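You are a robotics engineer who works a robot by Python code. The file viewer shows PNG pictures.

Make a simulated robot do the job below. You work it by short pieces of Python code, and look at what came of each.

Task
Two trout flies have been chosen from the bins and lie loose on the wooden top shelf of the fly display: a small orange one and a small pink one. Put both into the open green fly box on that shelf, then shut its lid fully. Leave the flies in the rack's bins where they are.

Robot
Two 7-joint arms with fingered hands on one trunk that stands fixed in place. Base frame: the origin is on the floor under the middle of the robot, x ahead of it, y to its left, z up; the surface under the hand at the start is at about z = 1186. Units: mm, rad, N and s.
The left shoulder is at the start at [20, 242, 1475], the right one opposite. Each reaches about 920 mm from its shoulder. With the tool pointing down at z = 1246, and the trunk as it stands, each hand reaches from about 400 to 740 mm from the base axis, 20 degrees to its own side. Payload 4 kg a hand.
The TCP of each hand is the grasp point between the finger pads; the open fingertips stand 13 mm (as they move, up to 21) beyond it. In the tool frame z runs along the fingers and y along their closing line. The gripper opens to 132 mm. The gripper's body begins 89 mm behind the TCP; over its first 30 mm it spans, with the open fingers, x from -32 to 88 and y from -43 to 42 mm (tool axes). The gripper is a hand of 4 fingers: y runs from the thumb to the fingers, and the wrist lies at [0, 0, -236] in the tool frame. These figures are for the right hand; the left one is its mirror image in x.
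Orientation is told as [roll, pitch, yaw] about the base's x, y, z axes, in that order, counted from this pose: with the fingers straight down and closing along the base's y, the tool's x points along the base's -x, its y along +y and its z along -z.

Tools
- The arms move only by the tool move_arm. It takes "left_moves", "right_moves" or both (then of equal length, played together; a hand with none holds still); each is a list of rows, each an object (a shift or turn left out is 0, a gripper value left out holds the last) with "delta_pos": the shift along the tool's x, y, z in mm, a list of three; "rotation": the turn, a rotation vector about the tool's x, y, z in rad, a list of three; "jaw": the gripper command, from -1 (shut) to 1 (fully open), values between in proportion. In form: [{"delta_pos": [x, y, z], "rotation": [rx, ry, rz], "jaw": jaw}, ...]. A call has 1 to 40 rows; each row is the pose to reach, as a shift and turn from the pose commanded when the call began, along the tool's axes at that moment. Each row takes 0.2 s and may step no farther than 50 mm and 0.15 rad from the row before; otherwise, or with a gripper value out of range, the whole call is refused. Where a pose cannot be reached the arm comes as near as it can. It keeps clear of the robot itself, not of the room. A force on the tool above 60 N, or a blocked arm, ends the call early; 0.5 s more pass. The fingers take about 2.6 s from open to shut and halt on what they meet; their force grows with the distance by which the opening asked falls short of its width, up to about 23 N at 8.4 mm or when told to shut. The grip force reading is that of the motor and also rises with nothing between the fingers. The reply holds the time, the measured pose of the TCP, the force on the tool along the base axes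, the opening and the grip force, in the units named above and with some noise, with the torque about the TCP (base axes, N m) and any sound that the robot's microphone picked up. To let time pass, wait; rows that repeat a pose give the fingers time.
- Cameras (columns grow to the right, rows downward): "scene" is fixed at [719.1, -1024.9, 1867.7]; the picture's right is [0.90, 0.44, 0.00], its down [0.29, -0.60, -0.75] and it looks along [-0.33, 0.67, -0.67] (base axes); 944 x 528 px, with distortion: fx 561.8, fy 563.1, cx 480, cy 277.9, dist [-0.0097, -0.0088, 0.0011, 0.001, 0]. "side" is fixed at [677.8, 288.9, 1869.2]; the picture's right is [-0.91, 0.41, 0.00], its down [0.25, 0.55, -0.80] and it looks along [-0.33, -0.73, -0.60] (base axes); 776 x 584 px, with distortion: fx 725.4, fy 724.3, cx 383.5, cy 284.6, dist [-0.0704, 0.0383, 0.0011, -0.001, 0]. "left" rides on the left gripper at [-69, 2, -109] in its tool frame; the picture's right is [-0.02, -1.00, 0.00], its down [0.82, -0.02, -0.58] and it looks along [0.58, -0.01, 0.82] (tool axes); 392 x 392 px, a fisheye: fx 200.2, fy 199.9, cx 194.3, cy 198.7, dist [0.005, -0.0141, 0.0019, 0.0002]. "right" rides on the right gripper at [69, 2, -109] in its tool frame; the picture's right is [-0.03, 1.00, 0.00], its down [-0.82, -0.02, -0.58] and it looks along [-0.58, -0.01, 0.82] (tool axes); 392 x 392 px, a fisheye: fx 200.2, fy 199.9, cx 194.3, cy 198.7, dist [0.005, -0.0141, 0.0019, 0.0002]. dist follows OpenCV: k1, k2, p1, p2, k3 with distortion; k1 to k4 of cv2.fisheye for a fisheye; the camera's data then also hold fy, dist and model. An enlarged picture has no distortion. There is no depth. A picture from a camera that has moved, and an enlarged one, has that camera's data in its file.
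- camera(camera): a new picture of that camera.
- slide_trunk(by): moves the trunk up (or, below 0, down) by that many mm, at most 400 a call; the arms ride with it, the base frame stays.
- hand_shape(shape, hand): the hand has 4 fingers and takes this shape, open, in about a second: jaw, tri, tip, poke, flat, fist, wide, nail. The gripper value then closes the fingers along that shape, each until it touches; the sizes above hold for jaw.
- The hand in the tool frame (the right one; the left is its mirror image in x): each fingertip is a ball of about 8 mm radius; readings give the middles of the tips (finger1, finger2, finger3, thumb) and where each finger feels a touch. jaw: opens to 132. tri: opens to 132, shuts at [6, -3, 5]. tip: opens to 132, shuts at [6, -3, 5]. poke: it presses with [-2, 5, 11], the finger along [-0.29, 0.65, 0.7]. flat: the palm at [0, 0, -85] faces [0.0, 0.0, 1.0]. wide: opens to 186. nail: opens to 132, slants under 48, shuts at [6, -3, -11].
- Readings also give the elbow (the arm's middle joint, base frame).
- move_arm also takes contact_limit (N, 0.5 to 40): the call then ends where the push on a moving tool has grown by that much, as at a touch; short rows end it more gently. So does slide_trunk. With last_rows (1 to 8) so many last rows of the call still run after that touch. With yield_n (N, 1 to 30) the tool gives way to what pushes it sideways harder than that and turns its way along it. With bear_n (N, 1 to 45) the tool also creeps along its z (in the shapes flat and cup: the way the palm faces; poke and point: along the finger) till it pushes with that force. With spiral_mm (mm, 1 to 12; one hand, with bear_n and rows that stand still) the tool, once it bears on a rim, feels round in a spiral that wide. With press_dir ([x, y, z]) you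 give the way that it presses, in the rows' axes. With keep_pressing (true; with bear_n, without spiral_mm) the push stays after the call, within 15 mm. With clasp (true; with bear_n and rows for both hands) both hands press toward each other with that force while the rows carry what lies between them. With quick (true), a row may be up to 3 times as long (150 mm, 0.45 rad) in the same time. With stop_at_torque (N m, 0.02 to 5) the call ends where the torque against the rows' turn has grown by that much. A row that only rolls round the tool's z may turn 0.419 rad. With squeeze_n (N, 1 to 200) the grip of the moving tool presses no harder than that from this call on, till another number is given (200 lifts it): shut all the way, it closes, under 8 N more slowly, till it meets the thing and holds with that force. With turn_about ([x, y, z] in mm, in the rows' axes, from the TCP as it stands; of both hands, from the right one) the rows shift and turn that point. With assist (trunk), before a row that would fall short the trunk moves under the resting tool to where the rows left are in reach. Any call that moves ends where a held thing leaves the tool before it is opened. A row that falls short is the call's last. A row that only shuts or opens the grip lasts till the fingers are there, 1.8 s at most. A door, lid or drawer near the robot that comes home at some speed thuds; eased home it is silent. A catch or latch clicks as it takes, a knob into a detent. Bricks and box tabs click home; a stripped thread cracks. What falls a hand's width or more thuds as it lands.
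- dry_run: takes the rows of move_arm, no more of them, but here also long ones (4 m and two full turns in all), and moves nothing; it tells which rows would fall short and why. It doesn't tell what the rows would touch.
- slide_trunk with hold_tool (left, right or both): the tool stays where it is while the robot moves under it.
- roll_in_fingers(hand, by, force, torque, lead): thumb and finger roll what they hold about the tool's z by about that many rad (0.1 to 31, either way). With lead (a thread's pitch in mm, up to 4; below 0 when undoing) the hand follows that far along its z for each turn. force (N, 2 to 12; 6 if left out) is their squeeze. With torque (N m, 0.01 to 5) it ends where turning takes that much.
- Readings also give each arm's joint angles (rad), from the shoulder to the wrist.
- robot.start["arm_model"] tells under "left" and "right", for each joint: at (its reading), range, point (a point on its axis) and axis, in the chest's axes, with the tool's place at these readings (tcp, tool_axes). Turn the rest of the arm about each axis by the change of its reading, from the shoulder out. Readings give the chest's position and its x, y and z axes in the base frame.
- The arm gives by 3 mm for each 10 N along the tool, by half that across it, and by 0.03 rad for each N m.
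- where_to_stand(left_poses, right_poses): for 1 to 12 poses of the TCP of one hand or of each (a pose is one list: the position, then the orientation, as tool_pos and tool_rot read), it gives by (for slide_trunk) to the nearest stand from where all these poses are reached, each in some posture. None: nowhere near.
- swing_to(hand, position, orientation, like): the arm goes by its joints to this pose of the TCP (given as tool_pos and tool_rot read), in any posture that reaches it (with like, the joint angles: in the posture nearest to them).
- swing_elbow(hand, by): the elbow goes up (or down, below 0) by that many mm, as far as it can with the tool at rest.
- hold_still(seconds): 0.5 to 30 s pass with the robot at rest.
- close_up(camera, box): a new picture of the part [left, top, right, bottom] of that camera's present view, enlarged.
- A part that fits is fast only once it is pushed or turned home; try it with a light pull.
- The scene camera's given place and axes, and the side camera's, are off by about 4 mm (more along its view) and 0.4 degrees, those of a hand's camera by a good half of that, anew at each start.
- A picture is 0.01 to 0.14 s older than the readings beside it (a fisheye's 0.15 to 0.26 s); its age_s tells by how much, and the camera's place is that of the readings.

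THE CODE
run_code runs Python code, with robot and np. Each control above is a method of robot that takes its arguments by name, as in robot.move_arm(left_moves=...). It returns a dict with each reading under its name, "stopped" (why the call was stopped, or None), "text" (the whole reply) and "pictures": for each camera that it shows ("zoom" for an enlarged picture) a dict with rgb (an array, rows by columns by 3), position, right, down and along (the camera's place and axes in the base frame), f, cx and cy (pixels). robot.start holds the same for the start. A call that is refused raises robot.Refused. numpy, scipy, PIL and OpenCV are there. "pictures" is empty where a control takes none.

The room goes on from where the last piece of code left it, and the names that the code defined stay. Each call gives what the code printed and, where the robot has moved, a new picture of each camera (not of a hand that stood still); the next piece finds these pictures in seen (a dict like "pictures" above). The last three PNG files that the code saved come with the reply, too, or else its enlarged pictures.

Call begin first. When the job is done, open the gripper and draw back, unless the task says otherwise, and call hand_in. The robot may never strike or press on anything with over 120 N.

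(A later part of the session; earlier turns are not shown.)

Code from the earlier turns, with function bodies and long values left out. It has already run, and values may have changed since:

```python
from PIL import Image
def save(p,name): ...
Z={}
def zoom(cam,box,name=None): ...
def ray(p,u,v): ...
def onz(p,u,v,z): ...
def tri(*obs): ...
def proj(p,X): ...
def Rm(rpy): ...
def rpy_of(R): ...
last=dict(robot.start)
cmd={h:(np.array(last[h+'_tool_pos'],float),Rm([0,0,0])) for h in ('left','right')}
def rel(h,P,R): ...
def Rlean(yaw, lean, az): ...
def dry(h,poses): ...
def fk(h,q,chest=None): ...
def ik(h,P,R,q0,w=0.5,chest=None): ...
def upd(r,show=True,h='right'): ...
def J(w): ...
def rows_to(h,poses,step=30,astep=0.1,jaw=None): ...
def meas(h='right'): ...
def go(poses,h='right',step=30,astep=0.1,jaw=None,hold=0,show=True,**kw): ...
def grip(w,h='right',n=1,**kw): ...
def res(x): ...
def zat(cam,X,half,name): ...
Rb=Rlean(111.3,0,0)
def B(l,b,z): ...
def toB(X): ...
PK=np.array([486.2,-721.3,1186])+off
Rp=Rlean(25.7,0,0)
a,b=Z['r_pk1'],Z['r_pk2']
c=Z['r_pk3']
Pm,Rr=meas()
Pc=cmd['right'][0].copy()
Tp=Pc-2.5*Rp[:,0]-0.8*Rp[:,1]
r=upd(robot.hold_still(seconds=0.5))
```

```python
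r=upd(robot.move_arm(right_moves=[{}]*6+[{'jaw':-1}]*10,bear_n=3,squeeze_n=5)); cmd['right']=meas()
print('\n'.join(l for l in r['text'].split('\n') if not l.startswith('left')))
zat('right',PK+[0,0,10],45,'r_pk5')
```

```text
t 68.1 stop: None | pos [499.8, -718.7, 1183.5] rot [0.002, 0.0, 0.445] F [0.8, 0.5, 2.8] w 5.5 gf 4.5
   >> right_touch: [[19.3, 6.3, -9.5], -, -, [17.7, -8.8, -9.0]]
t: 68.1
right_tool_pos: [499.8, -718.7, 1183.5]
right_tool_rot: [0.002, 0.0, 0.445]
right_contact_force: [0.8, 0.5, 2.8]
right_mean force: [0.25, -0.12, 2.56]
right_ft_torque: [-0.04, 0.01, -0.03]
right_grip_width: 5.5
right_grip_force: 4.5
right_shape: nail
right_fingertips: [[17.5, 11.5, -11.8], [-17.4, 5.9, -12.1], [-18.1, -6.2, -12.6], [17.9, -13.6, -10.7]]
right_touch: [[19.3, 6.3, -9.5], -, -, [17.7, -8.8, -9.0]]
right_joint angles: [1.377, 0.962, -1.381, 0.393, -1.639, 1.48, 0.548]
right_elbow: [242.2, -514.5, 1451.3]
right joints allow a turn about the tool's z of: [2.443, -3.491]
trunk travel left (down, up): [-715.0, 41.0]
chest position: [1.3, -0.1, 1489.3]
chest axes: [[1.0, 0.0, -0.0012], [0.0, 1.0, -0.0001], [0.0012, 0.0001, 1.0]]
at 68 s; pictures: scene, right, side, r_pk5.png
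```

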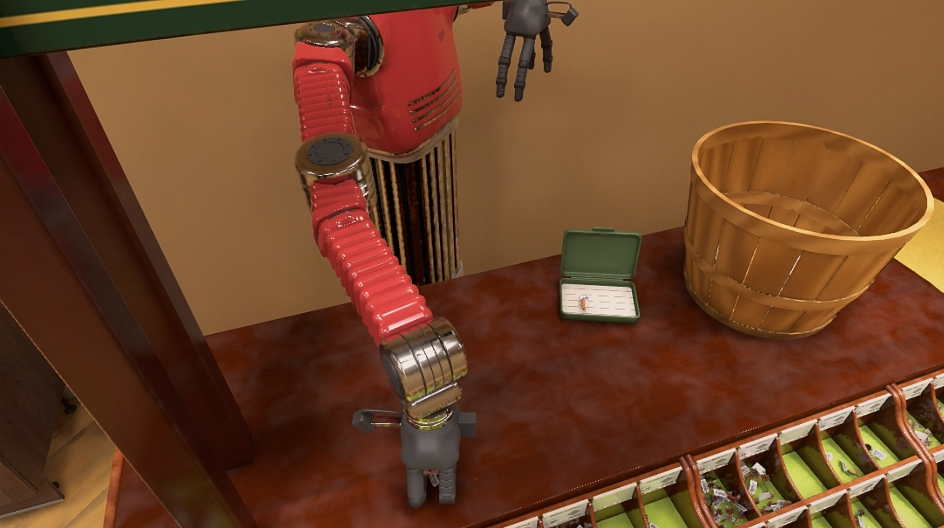

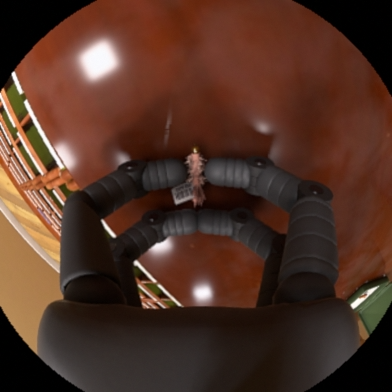

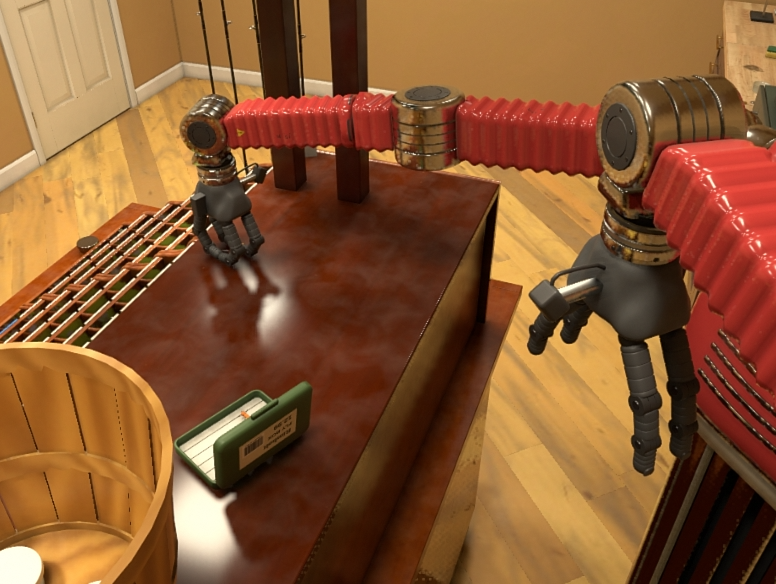

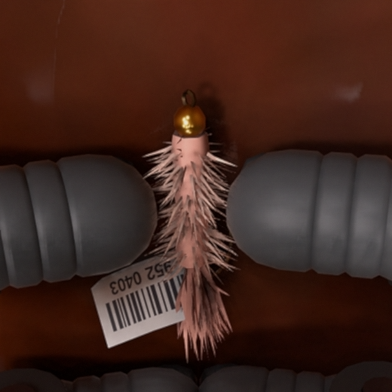

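```python
P=cmd['right'][0]
r=go([([P[0],P[1],1225],Rp)],step=8,hold=2)
zat('right',meas()[0]+Rp@[15,0,-11],45,'r_pk6')
zat('side',meas()[0]+Rp@[15,0,-11],50,'d_pk6')
```

```text
t 69.8 stop: None | pos [499.7, -717.1, 1223.7] rot [-0.001, 0.0, 0.455] F [0.0, 0.7, 0.5] w 5.0 gf 5.1
   >> right_touch: [[18.7, 6.2, -10.0], -, -, [17.6, -7.5, -9.7]]
at 70 s; pictures: scene, right, side, r_pk6.png, d_pk6.png
```

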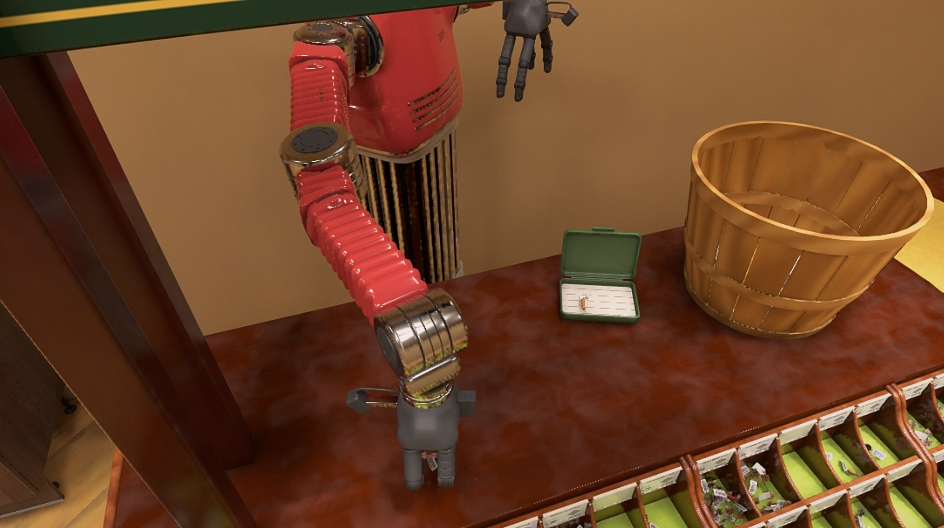

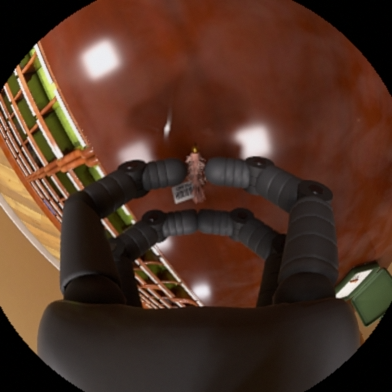

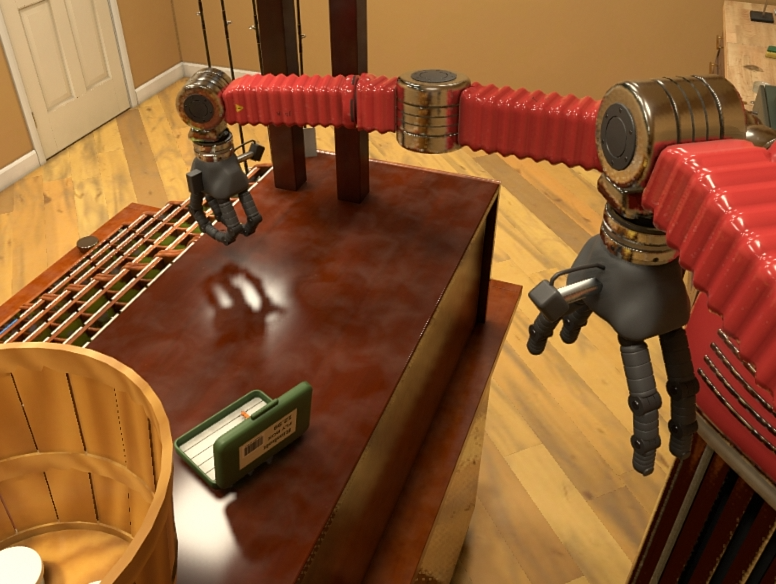

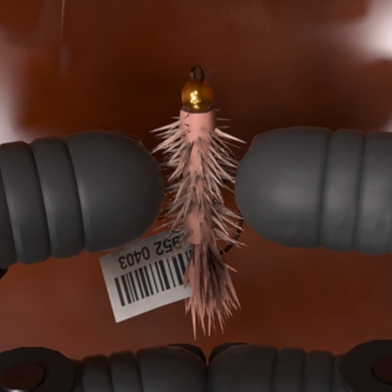

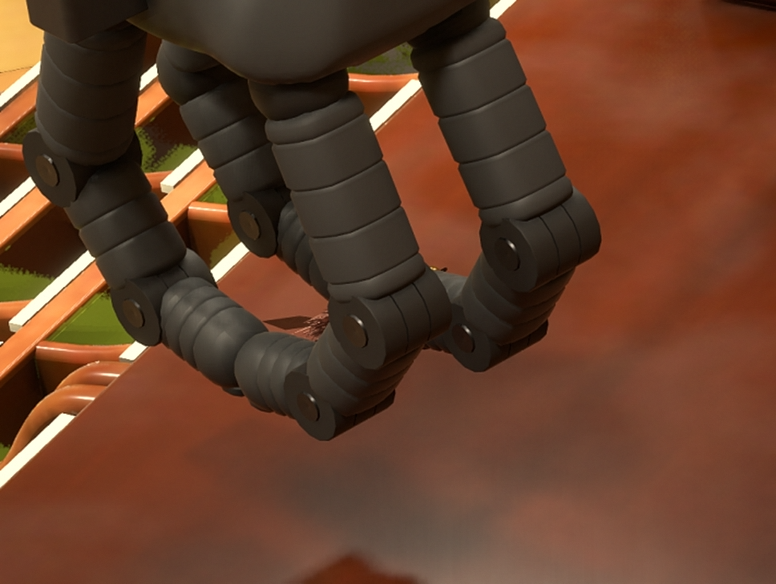

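```python
r=go([([510,-650,1245],Rlean(45,0,0)),([590,-450,1245],Rb),(B(24,-30,1240),Rb)],step=18,astep=0.1)
r=go([(B(24,4,1220),Rb)],step=10,hold=3)
print(toB(meas()[0]))
zoom('right',[100,90,320,310],'r_box6')
zat('scene',B(0,0,1215),70,'s_box6')
zat('side',B(0,0,1230),90,'d_box6')
```

```text
t 75.1 stop: None | pos [628.8, -338.9, 1235.9] rot [0.003, 0.004, 1.944] F [0.4, -0.1, 0.1] w 4.8 gf 4.4
   >> right_touch: [[19.6, 5.6, -9.3], -, -, [18.3, -6.7, -9.7]]
t 76.7 stop: None | pos [616.2, -306.5, 1217.5] rot [-0.003, 0.003, 1.946] F [0.8, 0.1, 0.7] w 4.8 gf 4.9
   >> right_touch: [[18.5, 6.4, -9.8], -, -, [18.6, -7.2, -9.5]]
[  24.18    5.24 1217.5 ]
at 77 s; pictures: scene, right, side, r_box6.png, s_box6.png, d_box6.png
```

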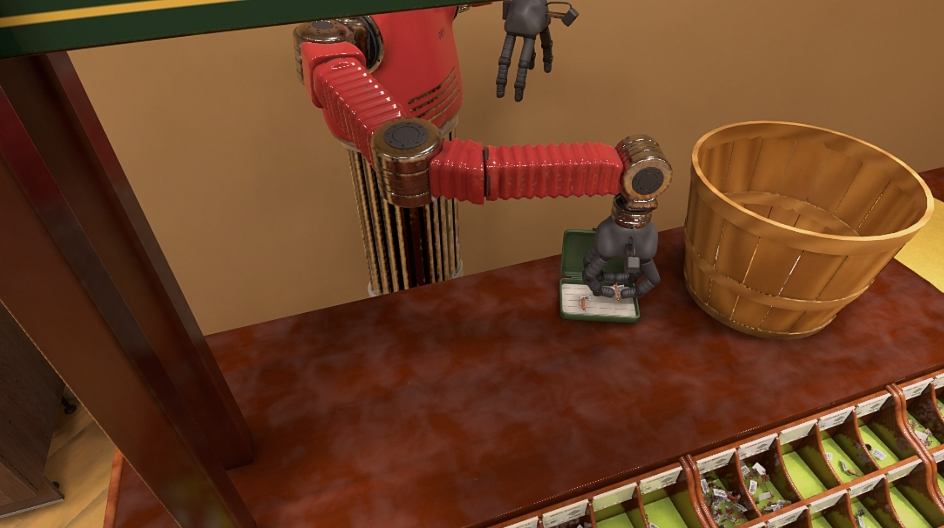

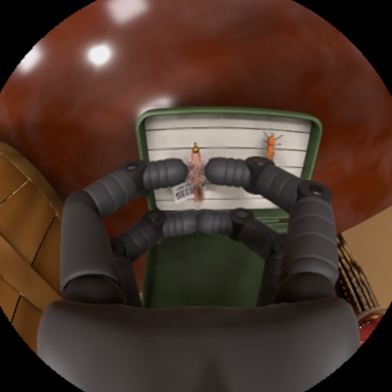

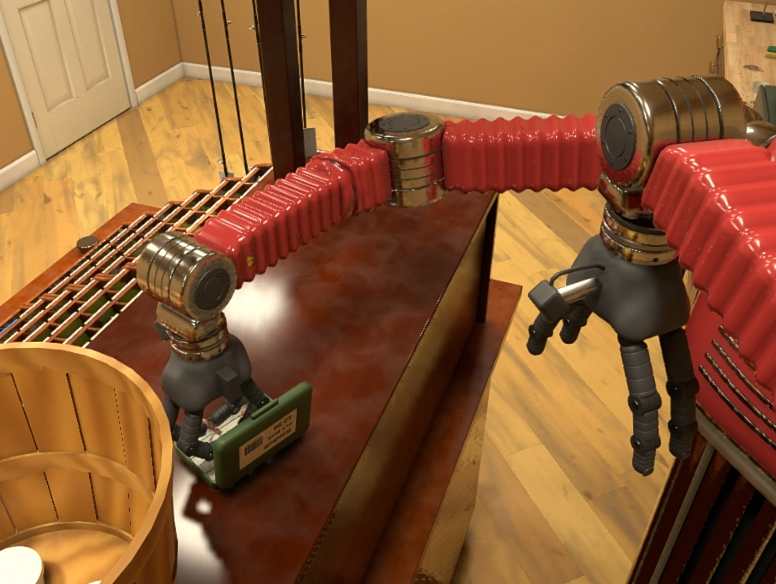

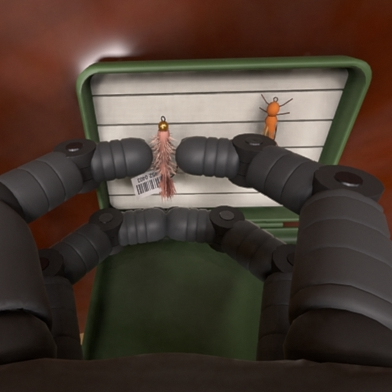

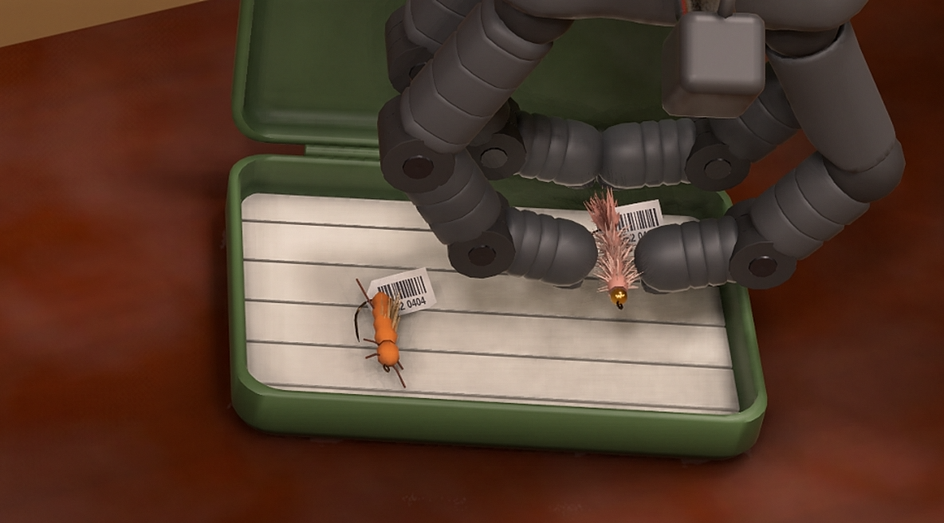

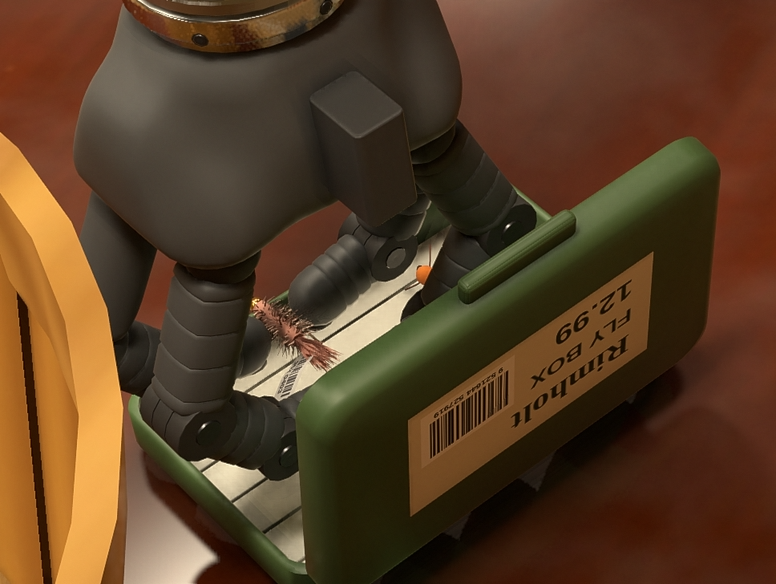

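```python
r=go([(B(22,2,1209),Rb)],step=5,contact_limit=2)
r=go([(B(22,2,1199.5),Rb)],step=1.5,contact_limit=1.5)
print(toB(meas()[0]))
zoom('right',[100,90,320,310],'r_box7')
zat('scene',B(0,0,1215),70,'s_box7')
```

```text
t 77.7 stop: None | pos [614.8, -308.7, 1204.5] rot [-0.003, 0.003, 1.946] F [-0.8, 0.3, 0.6] w 4.7 gf 4.8
   >> right_touch: [[19.3, 6.9, -8.9], -, -, [17.6, -7.5, -10.0]]
t 79.5 stop: None | pos [615.0, -310.6, 1195.4] rot [-0.003, 0.003, 1.946] F [0.1, 0.0, -0.3] w 4.7 gf 5.0
   >> right_touch: [[18.9, 7.2, -9.9], -, -, [18.5, -6.9, -10.3]]
[  21.57    1.86 1195.4 ]
at 80 s; pictures: scene, right, side, r_box7.png, s_box7.png
```

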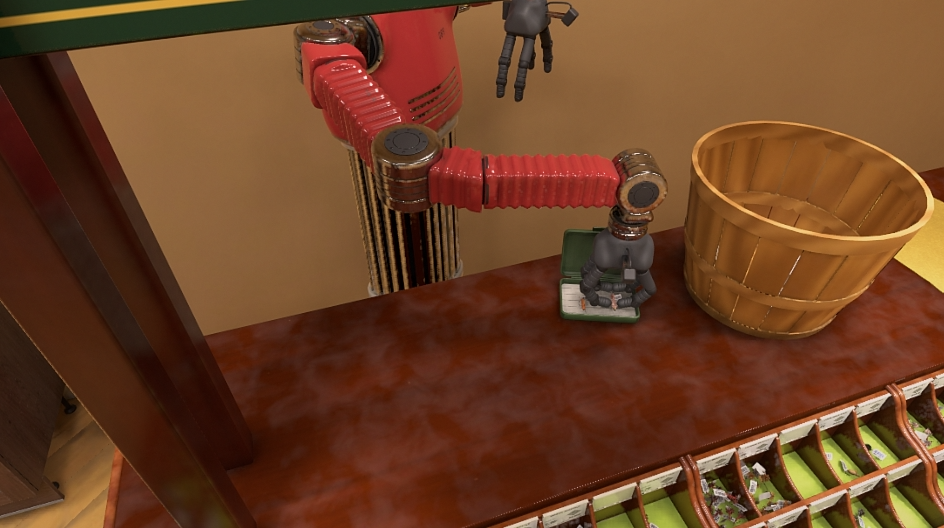

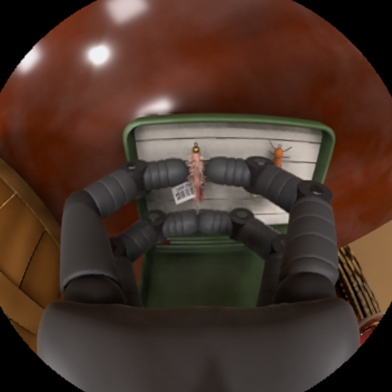

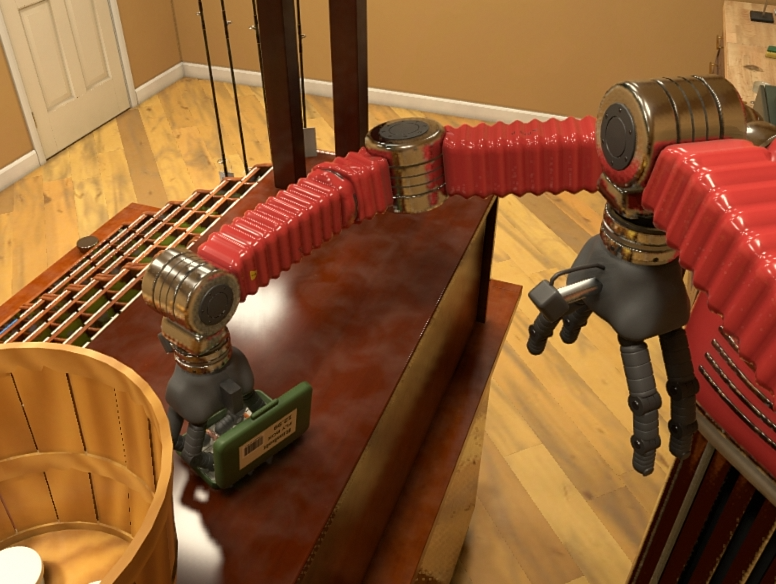

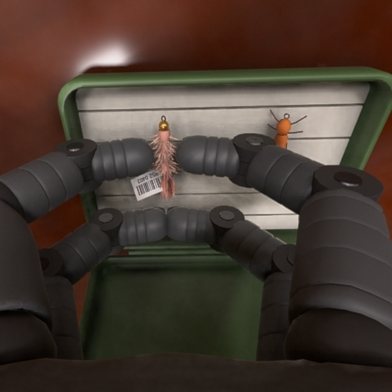

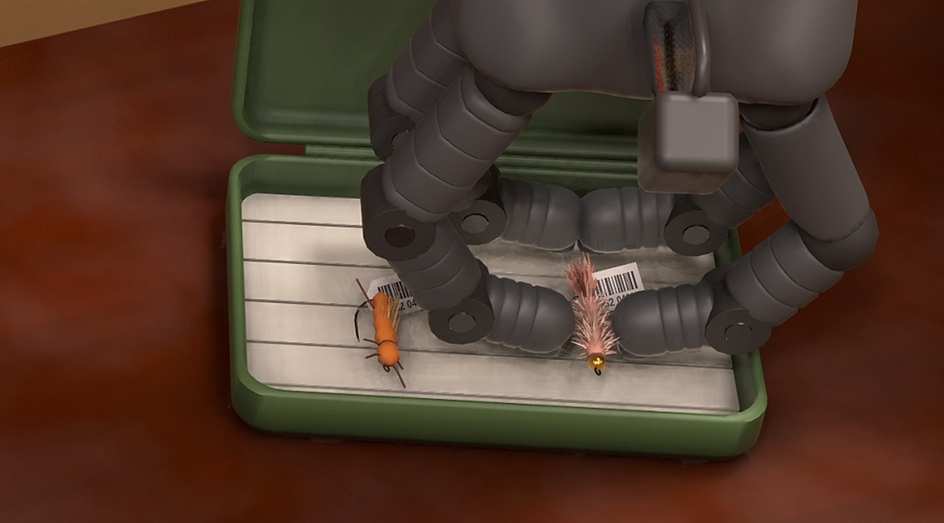

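```python
cmd['right']=meas()
r=go([(cmd['right'][0]+[0,0,1.5],None)],step=3,hold=1)
r=grip(16,n=4)
print(r['right_fingertips'])
zoom('right',[100,90,320,310],'r_box8')
zat('scene',B(0,0,1215),70,'s_box8')
```

```text
t 80.0 stop: None | pos [615.8, -308.8, 1197.3] rot [-0.003, 0.003, 1.946] F [0.0, 0.7, -0.9] w 4.7 gf 5.1
   >> right_touch: [[19.0, 7.8, -10.0], -, -, [17.6, -6.7, -10.1]]
t 82.0 stop: None | pos [615.9, -308.9, 1197.3] rot [-0.003, 0.003, 1.946] F [0.4, -0.2, 0.4] w 16.1 gf 0.0
[[18.3, 15.6, -11.4], [-18.4, 16.0, -10.6], [-18.0, -15.2, -11.2], [17.2, -16.8, -11.3]]
at 82 s; pictures: scene, right, side, r_box8.png, s_box8.png
```

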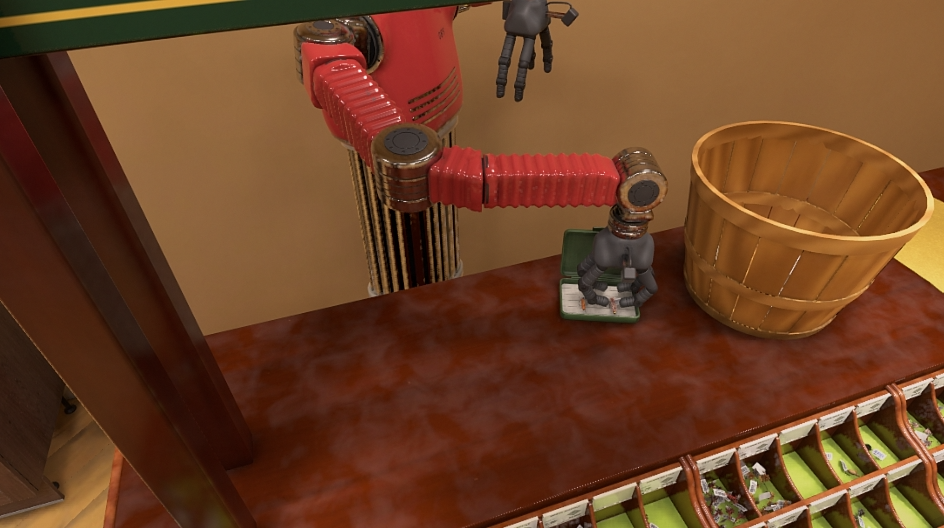

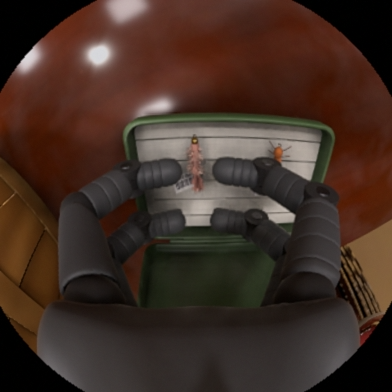

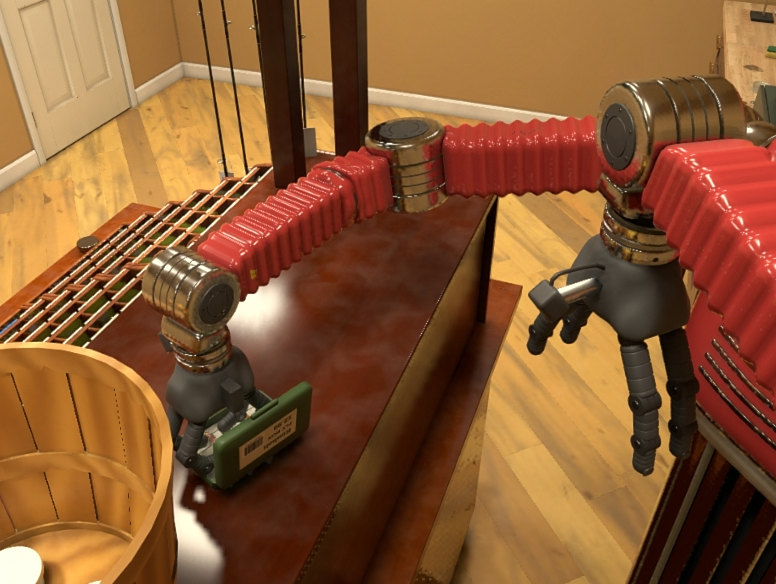

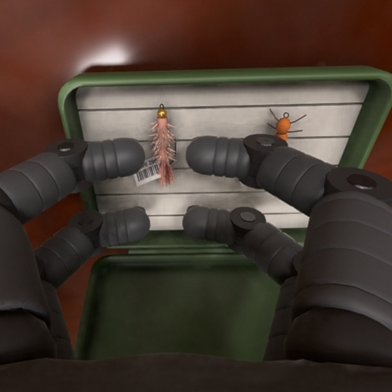

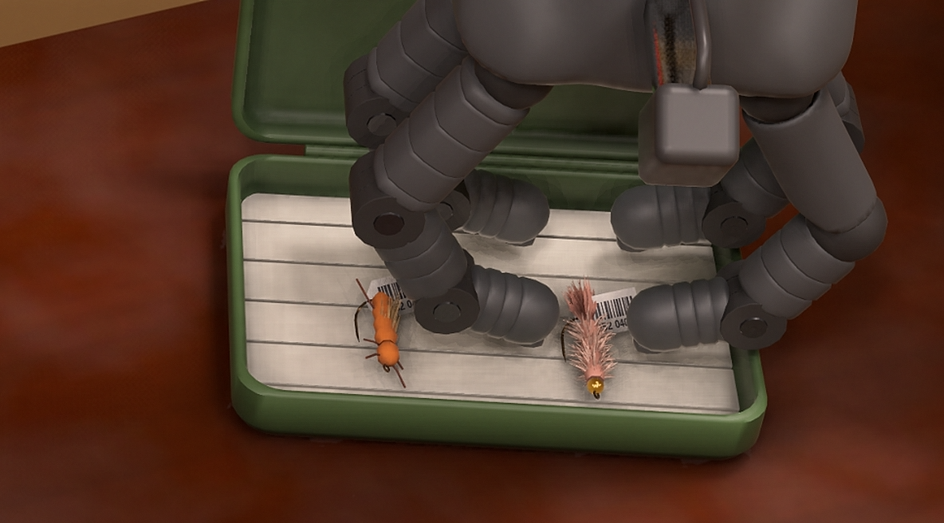

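```python
r=go([(B(22,2,1216),Rb)],step=5)
r=go([(B(15,-5,1245),Rb)],step=10,hold=2)
zoom('right',[100,70,310,280],'r_box9')
r=go([(B(0,-90,1270),Rb),([470,-480,1300],Rb)],step=25)
zat('scene',B(0,10,1240),80,'s_box9')
zat('side',B(0,15,1240),95,'d_box9')
```

```text
t 83.3 stop: None | pos [616.0, -308.0, 1217.3] rot [-0.003, 0.003, 1.946] F [-0.4, 0.5, 0.1] w 16.1 gf 0.1
t 84.6 stop: None | pos [610.8, -318.2, 1245.7] rot [-0.003, 0.003, 1.946] F [0.4, -0.4, 0.2] w 16.1 gf 0.0
t 87.6 stop: None | pos [470.3, -478.0, 1301.5] rot [0.003, -0.002, 1.943] F [0.3, 0.7, 0.3] w 16.1 gf 0.1
at 88 s; pictures: scene, right, side, r_box9.png, s_box9.png, d_box9.png
```

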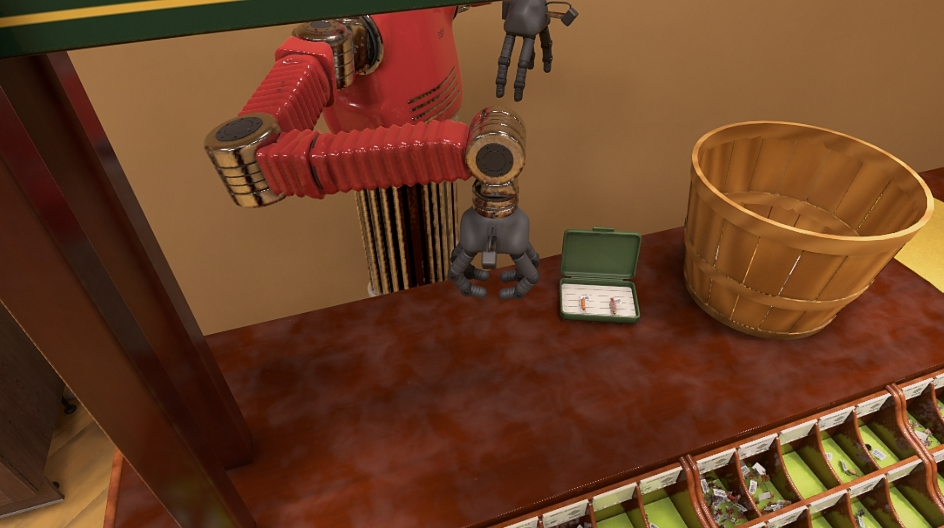

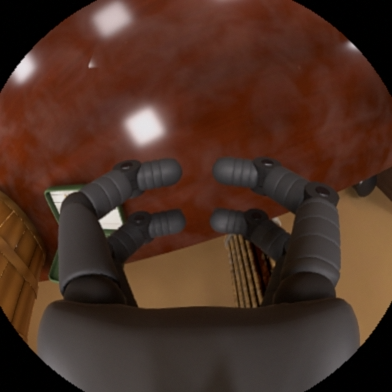

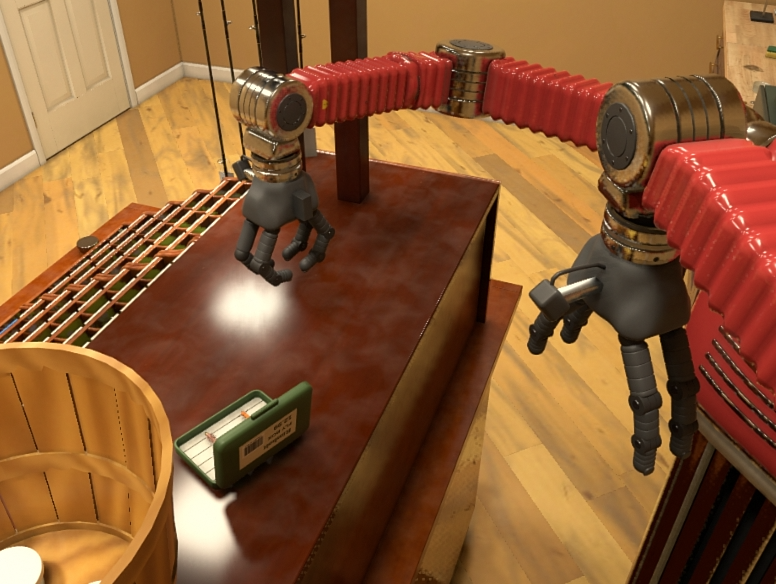

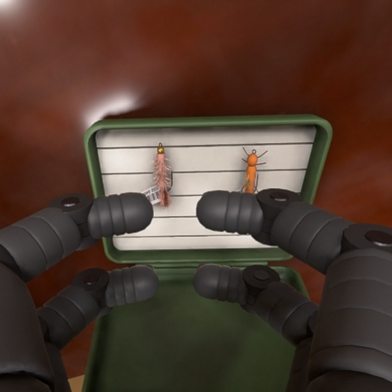

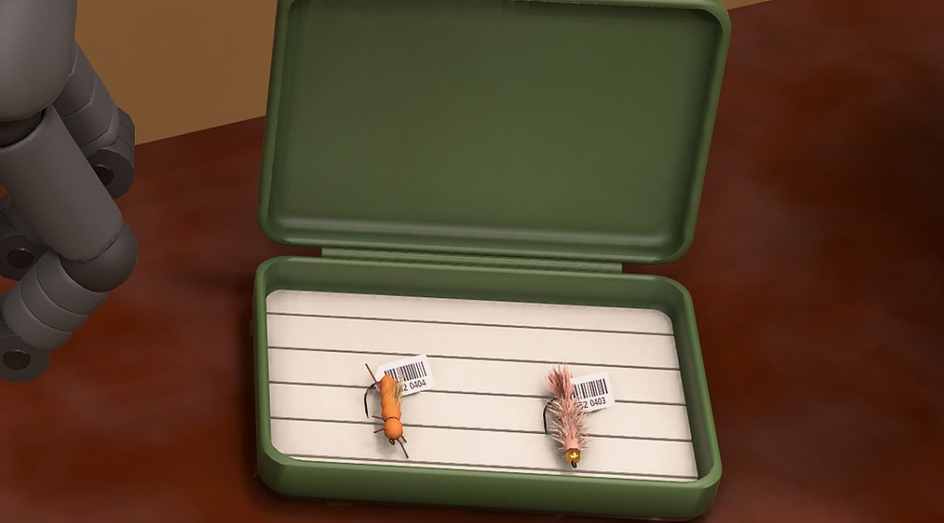

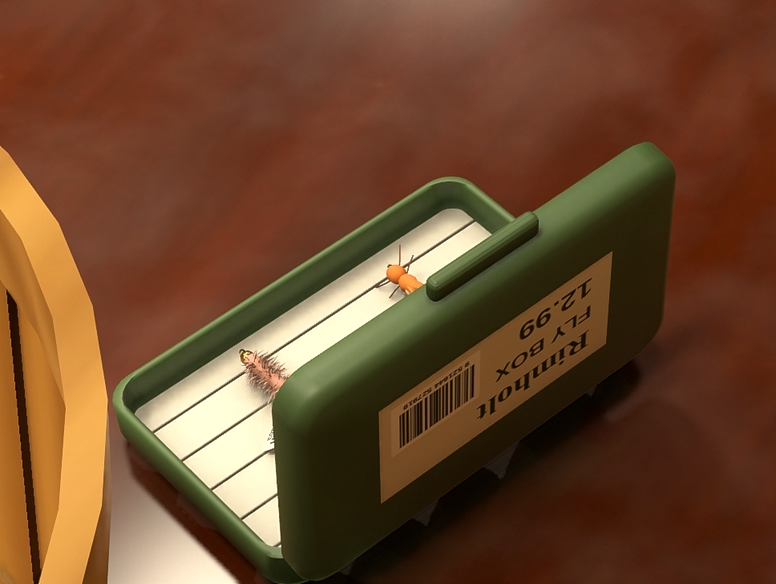

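```python
r=upd(robot.hand_shape(shape='jaw',hand='right'))
Rl=Rlean(21.4,0,0)
print(dry('right',[([480,-400,1345],Rl),(B(-2,68,1340),Rl),(B(-2,68,1280),Rl),(B(-2,0,1270),Rl),(B(-2,-25,1230),Rl)]))
r=go([([480,-400,1345],Rl)],step=25,astep=0.12,jaw=J(44))
r=go([(B(-40,68,1340),Rl)],step=20,hold=3)
print(toB(meas()[0]),r['right_fingertips'],r['right_joint angles'])
zoom('right',[90,80,310,300],'r_lid1')
zat('side',B(0,40,1290),110,'d_lid1')
```

```text
t 88.5 stop: None | pos [470.1, -477.5, 1301.7] rot [0.003, -0.002, 1.943] F [-0.5, -0.1, 0.1] w 127.8 gf 0.0
every row is in reach
right fingertips at the last pose, as now bent (base frame): [[560.0, -284.0, 1225.0], [593.0, -270.0, 1225.0], [645.0, -403.0, 1225.0], [612.0, -418.0, 1225.0]]
t 91.9 stop: None | pos [480.3, -397.4, 1345.9] rot [0.003, 0.006, 0.373] F [-0.4, 0.9, -0.2] w 43.8 gf 0.1
t 94.3 stop: None | pos [533.6, -269.7, 1340.2] rot [0.002, 0.007, 0.376] F [-0.1, -1.3, 0.2] w 43.8 gf 0.1
[ -39.3    69.64 1340.2 ] [[18.5, 30.0, 5.3], [-18.1, 29.5, 4.8], [-17.5, -29.9, 5.0], [18.4, -29.7, 5.4]] [1.524, 0.785, -1.265, 1.588, -1.597, 1.848, 1.99]
at 94 s; pictures: scene, right, side, r_lid1.png, d_lid1.png
```

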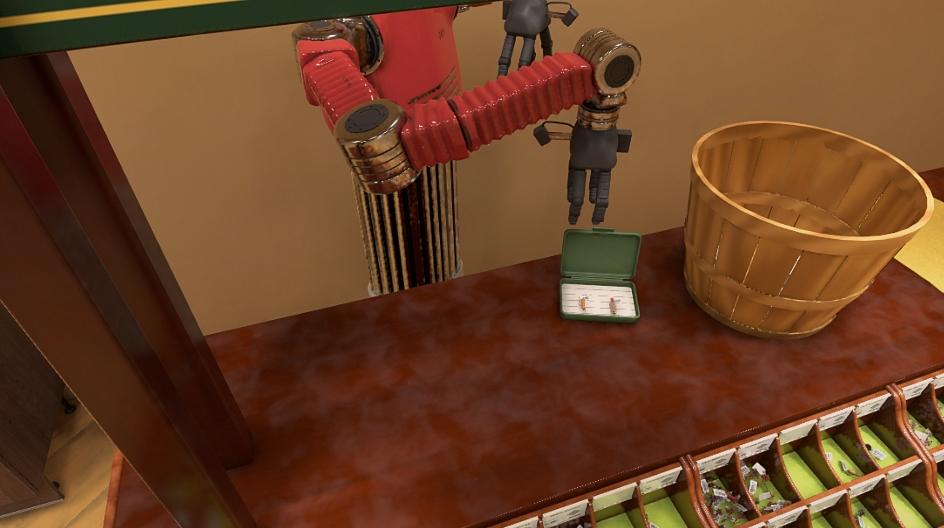

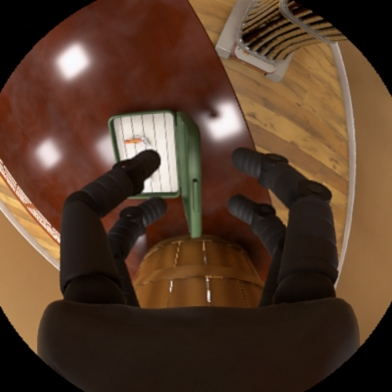

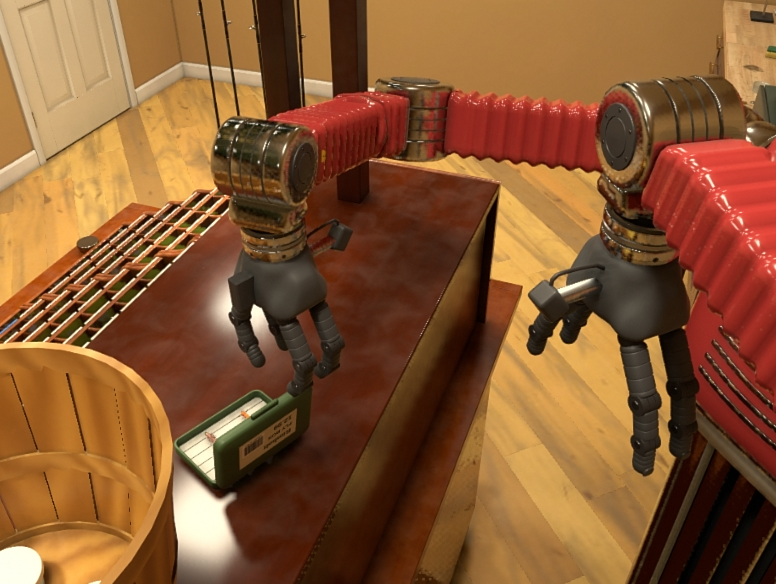

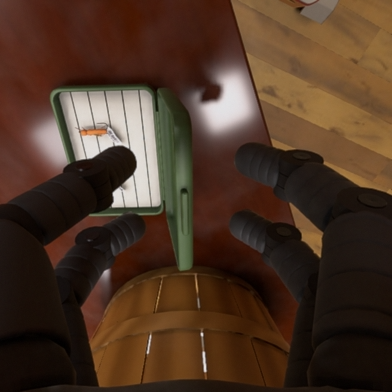

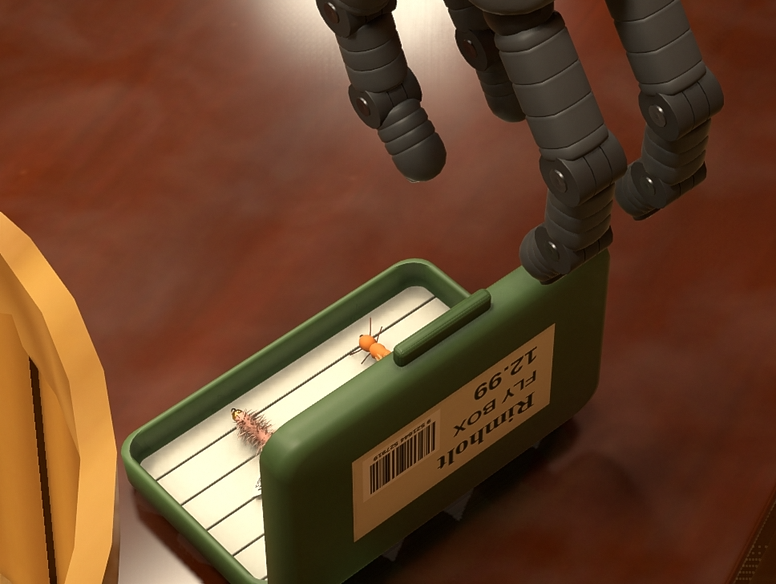

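```python
z=zoom('right',[130,100,240,210],'r_lid2')
Image.fromarray(np.array(z['rgb'])).resize((784,784),Image.LANCZOS).save('r_lid2.png')
z3=zoom('right',[130,150,240,260],'r_lid3')
Image.fromarray(np.array(z3['rgb'])).resize((784,784),Image.LANCZOS).save('r_lid3.png')
print(toB(z['position']))
```

```text
[-107.71   71.85 1450.7 ]
at 94 s; pictures: r_lid2.png, r_lid3.png
```

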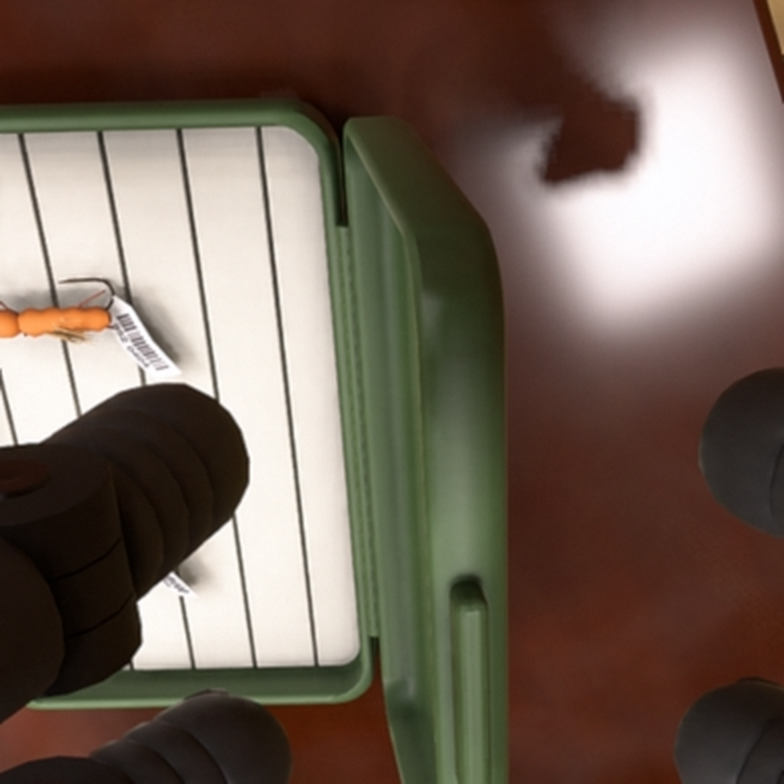

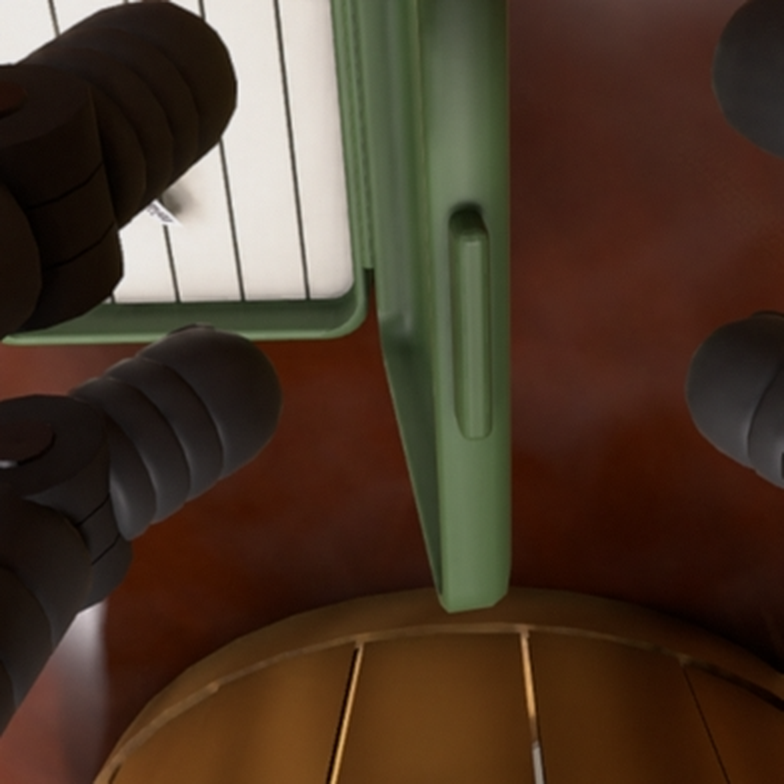

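```python
a,b=Z['r_lid2'],Z['r_lid3']
for n,p,uv,zz in [('hinge end',a,(343,226),1205),('hinge end2',a,(375,637),1205),('base back',a,(340,170),1204),('lid bottom inner',a,(345,128),1209),('lid bottom outer',a,(400,120),1207),
   ('top inner',a,(428,550),1295),('top outer',a,(506,550),1292),('tab',a,(470,595),1301),('tab2',b,(474,430),1301),('top far inner',b,(442,595),1290),('top far outer',b,(510,585),1288),('base end',a,(150,103),1204),('base end2',a,(150,708),1204)]:
    print(n,toB(onz(p,uv[0]/2,uv[1]/2,zz)))
print(toB(tri((a,235,297),(Z['d_box'],524,142))[0]),toB(tri((b,237,215),(Z['d_box'],420,208))[0]))
print(toB(tri((a,235,297),(Z['s_box'],421,57))[0]),toB(tri((b,237,215),(Z['s_box'],508,60))[0]))
```

```text
hinge end [ -46.7    49.21 1205.  ]
hinge end2 [  43.32   49.68 1205.  ]
base back [ -56.32   49.32 1204.  ]
lid bottom inner [ -64.29   51.19 1209.  ]
lid bottom outer [ -65.02   60.84 1207.  ]
top inner [ -25.86   65.96 1295.  ]
top outer [ -24.03   76.79 1292.  ]
tab [ -22.05   71.62 1301.  ]
tab2 [  11.7    71.57 1301.  ]
top far inner [  55.81   65.57 1290.  ]
top far outer [  55.76   77.09 1288.  ]
base end [ -68.28   16.41 1204.  ]
base end2 [  62.36   -4.9  1204.  ]
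[ -17.86   69.71 1296.63] [  16.44   69.68 1297.52]
[ -14.7    72.58 1296.86] [  19.5    72.63 1297.15]
at 94 s; pictures: none, as the robot has not moved
```

```python
cmd['right']=meas()
r=go([(B(-2,68,1335),Rl)],step=15)
r=go([(B(-2,68,1282),Rl)],step=5,contact_limit=2.5)
r=grip(28,n=3)
print(toB(meas()[0]),r['right_fingertips'])
zoom('right',[90,80,310,300],'r_lid4')
zat('side',B(0,40,1270),110,'d_lid4')
```

```text
t 95.4 stop: None | pos [569.0, -259.8, 1335.4] rot [-0.005, -0.002, 0.374] F [-0.1, -0.5, -0.5] w 43.8 gf 0.1
t 98.1 stop: None | pos [569.6, -256.2, 1283.0] rot [-0.006, -0.002, 0.374] F [-0.1, 0.1, 1.2] w 43.8 gf 0.0
t 99.4 stop: None | pos [569.8, -256.6, 1282.9] rot [-0.006, -0.003, 0.374] F [0.0, 0.2, -0.4] w 28.5 gf 0.1
[  -0.82   68.63 1282.9 ] [[18.3, 20.3, 4.4], [-18.3, 21.6, 4.4], [-17.7, -21.1, 5.4], [18.4, -20.8, 5.2]]
at 99 s; pictures: scene, right, side, r_lid4.png, d_lid4.png
```

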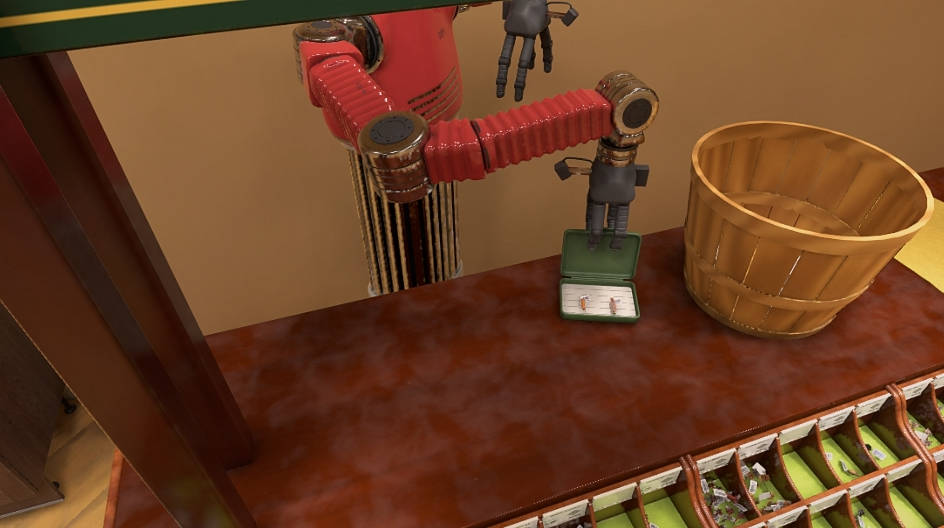

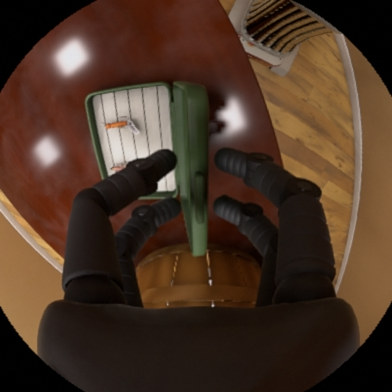

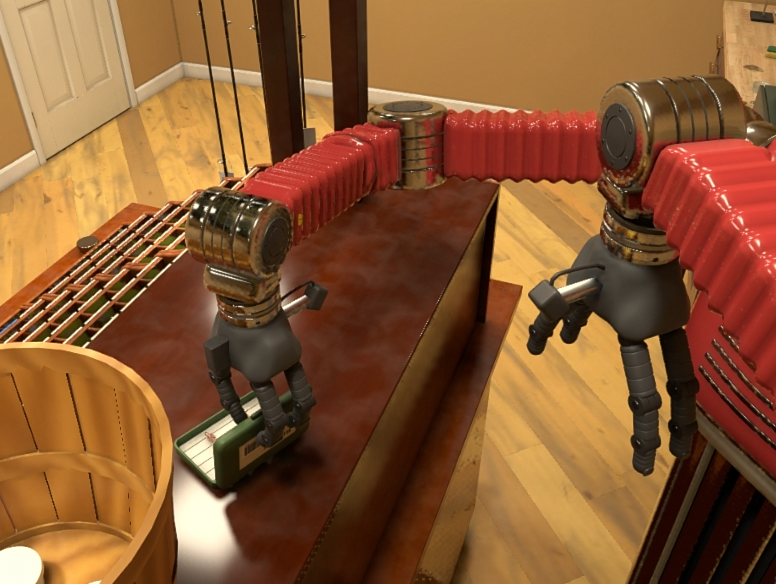

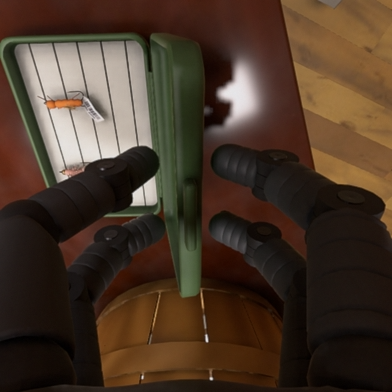

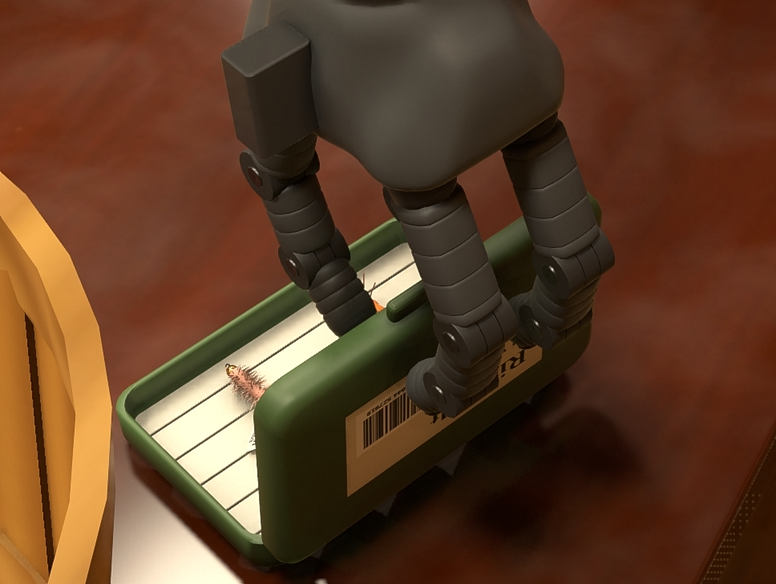

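```python
Hb,Hz=47.7,1205.
def lidpose(th,phi,r=73,nn=20.,tip=(21,5),l=-2):
    t=np.radians(th); u=np.array([-np.cos(t),np.sin(t)]); n=np.array([np.sin(t),np.cos(t)])
    C=np.array([Hb,Hz])+r*u+nn*n
    R=Rlean(21.4,phi,111.4)
    return B(l,C[0],C[1])-R@np.array([0,tip[0],tip[1]]),R
def phi_of(th): return float(np.clip((95-th)*0.55,0,30))
for th in (101,95,90,80,65,50,35,25): print(th,toB(lidpose(th,phi_of(th))[0]))
print(dry('right',[lidpose(th,phi_of(th)) for th in (95,90,80,65,50,35,25,15)]))
r=go([lidpose(th,phi_of(th),r=74 if th>95 else 73) for th in np.arange(98,79,-2)],step=5,astep=0.05,contact_limit=3,hold=2)
print(toB(meas()[0]),r.get('right_mean force'))
zoom('right',[60,60,310,310],'r_lid5')
zat('side',B(0,20,1250),110,'d_lid5')
zat('scene',B(0,10,1240),80,'s_lid5')
```

```text
101 [  -2.     60.26 1277.84]
95 [  -2.     52.99 1280.98]
90 [  -2.     46.48 1281.99]
80 [  -2.     33.22 1282.3 ]
65 [  -2.     13.42 1278.44]
50 [  -2.     -5.07 1269.53]
35 [  -2.    -21.31 1257.08]
25 [  -2.    -30.69 1247.81]
every row is in reach
right fingertips at the last pose, as now bent (base frame): [[583.0, -345.0, 1244.0], [617.0, -332.0, 1244.0], [630.0, -366.0, 1224.0], [597.0, -379.0, 1223.0]]
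t 102.4 stop: None | pos [580.8, -289.2, 1282.9] rot [0.146, -0.002, 0.37] F [0.1, -0.3, 0.4] w 29.1 gf 0.1
[  -2.47   34.26 1282.9 ] [-0.13, -0.47, 0.19]
at 102 s; pictures: scene, right, side, r_lid5.png, d_lid5.png, s_lid5.png
```

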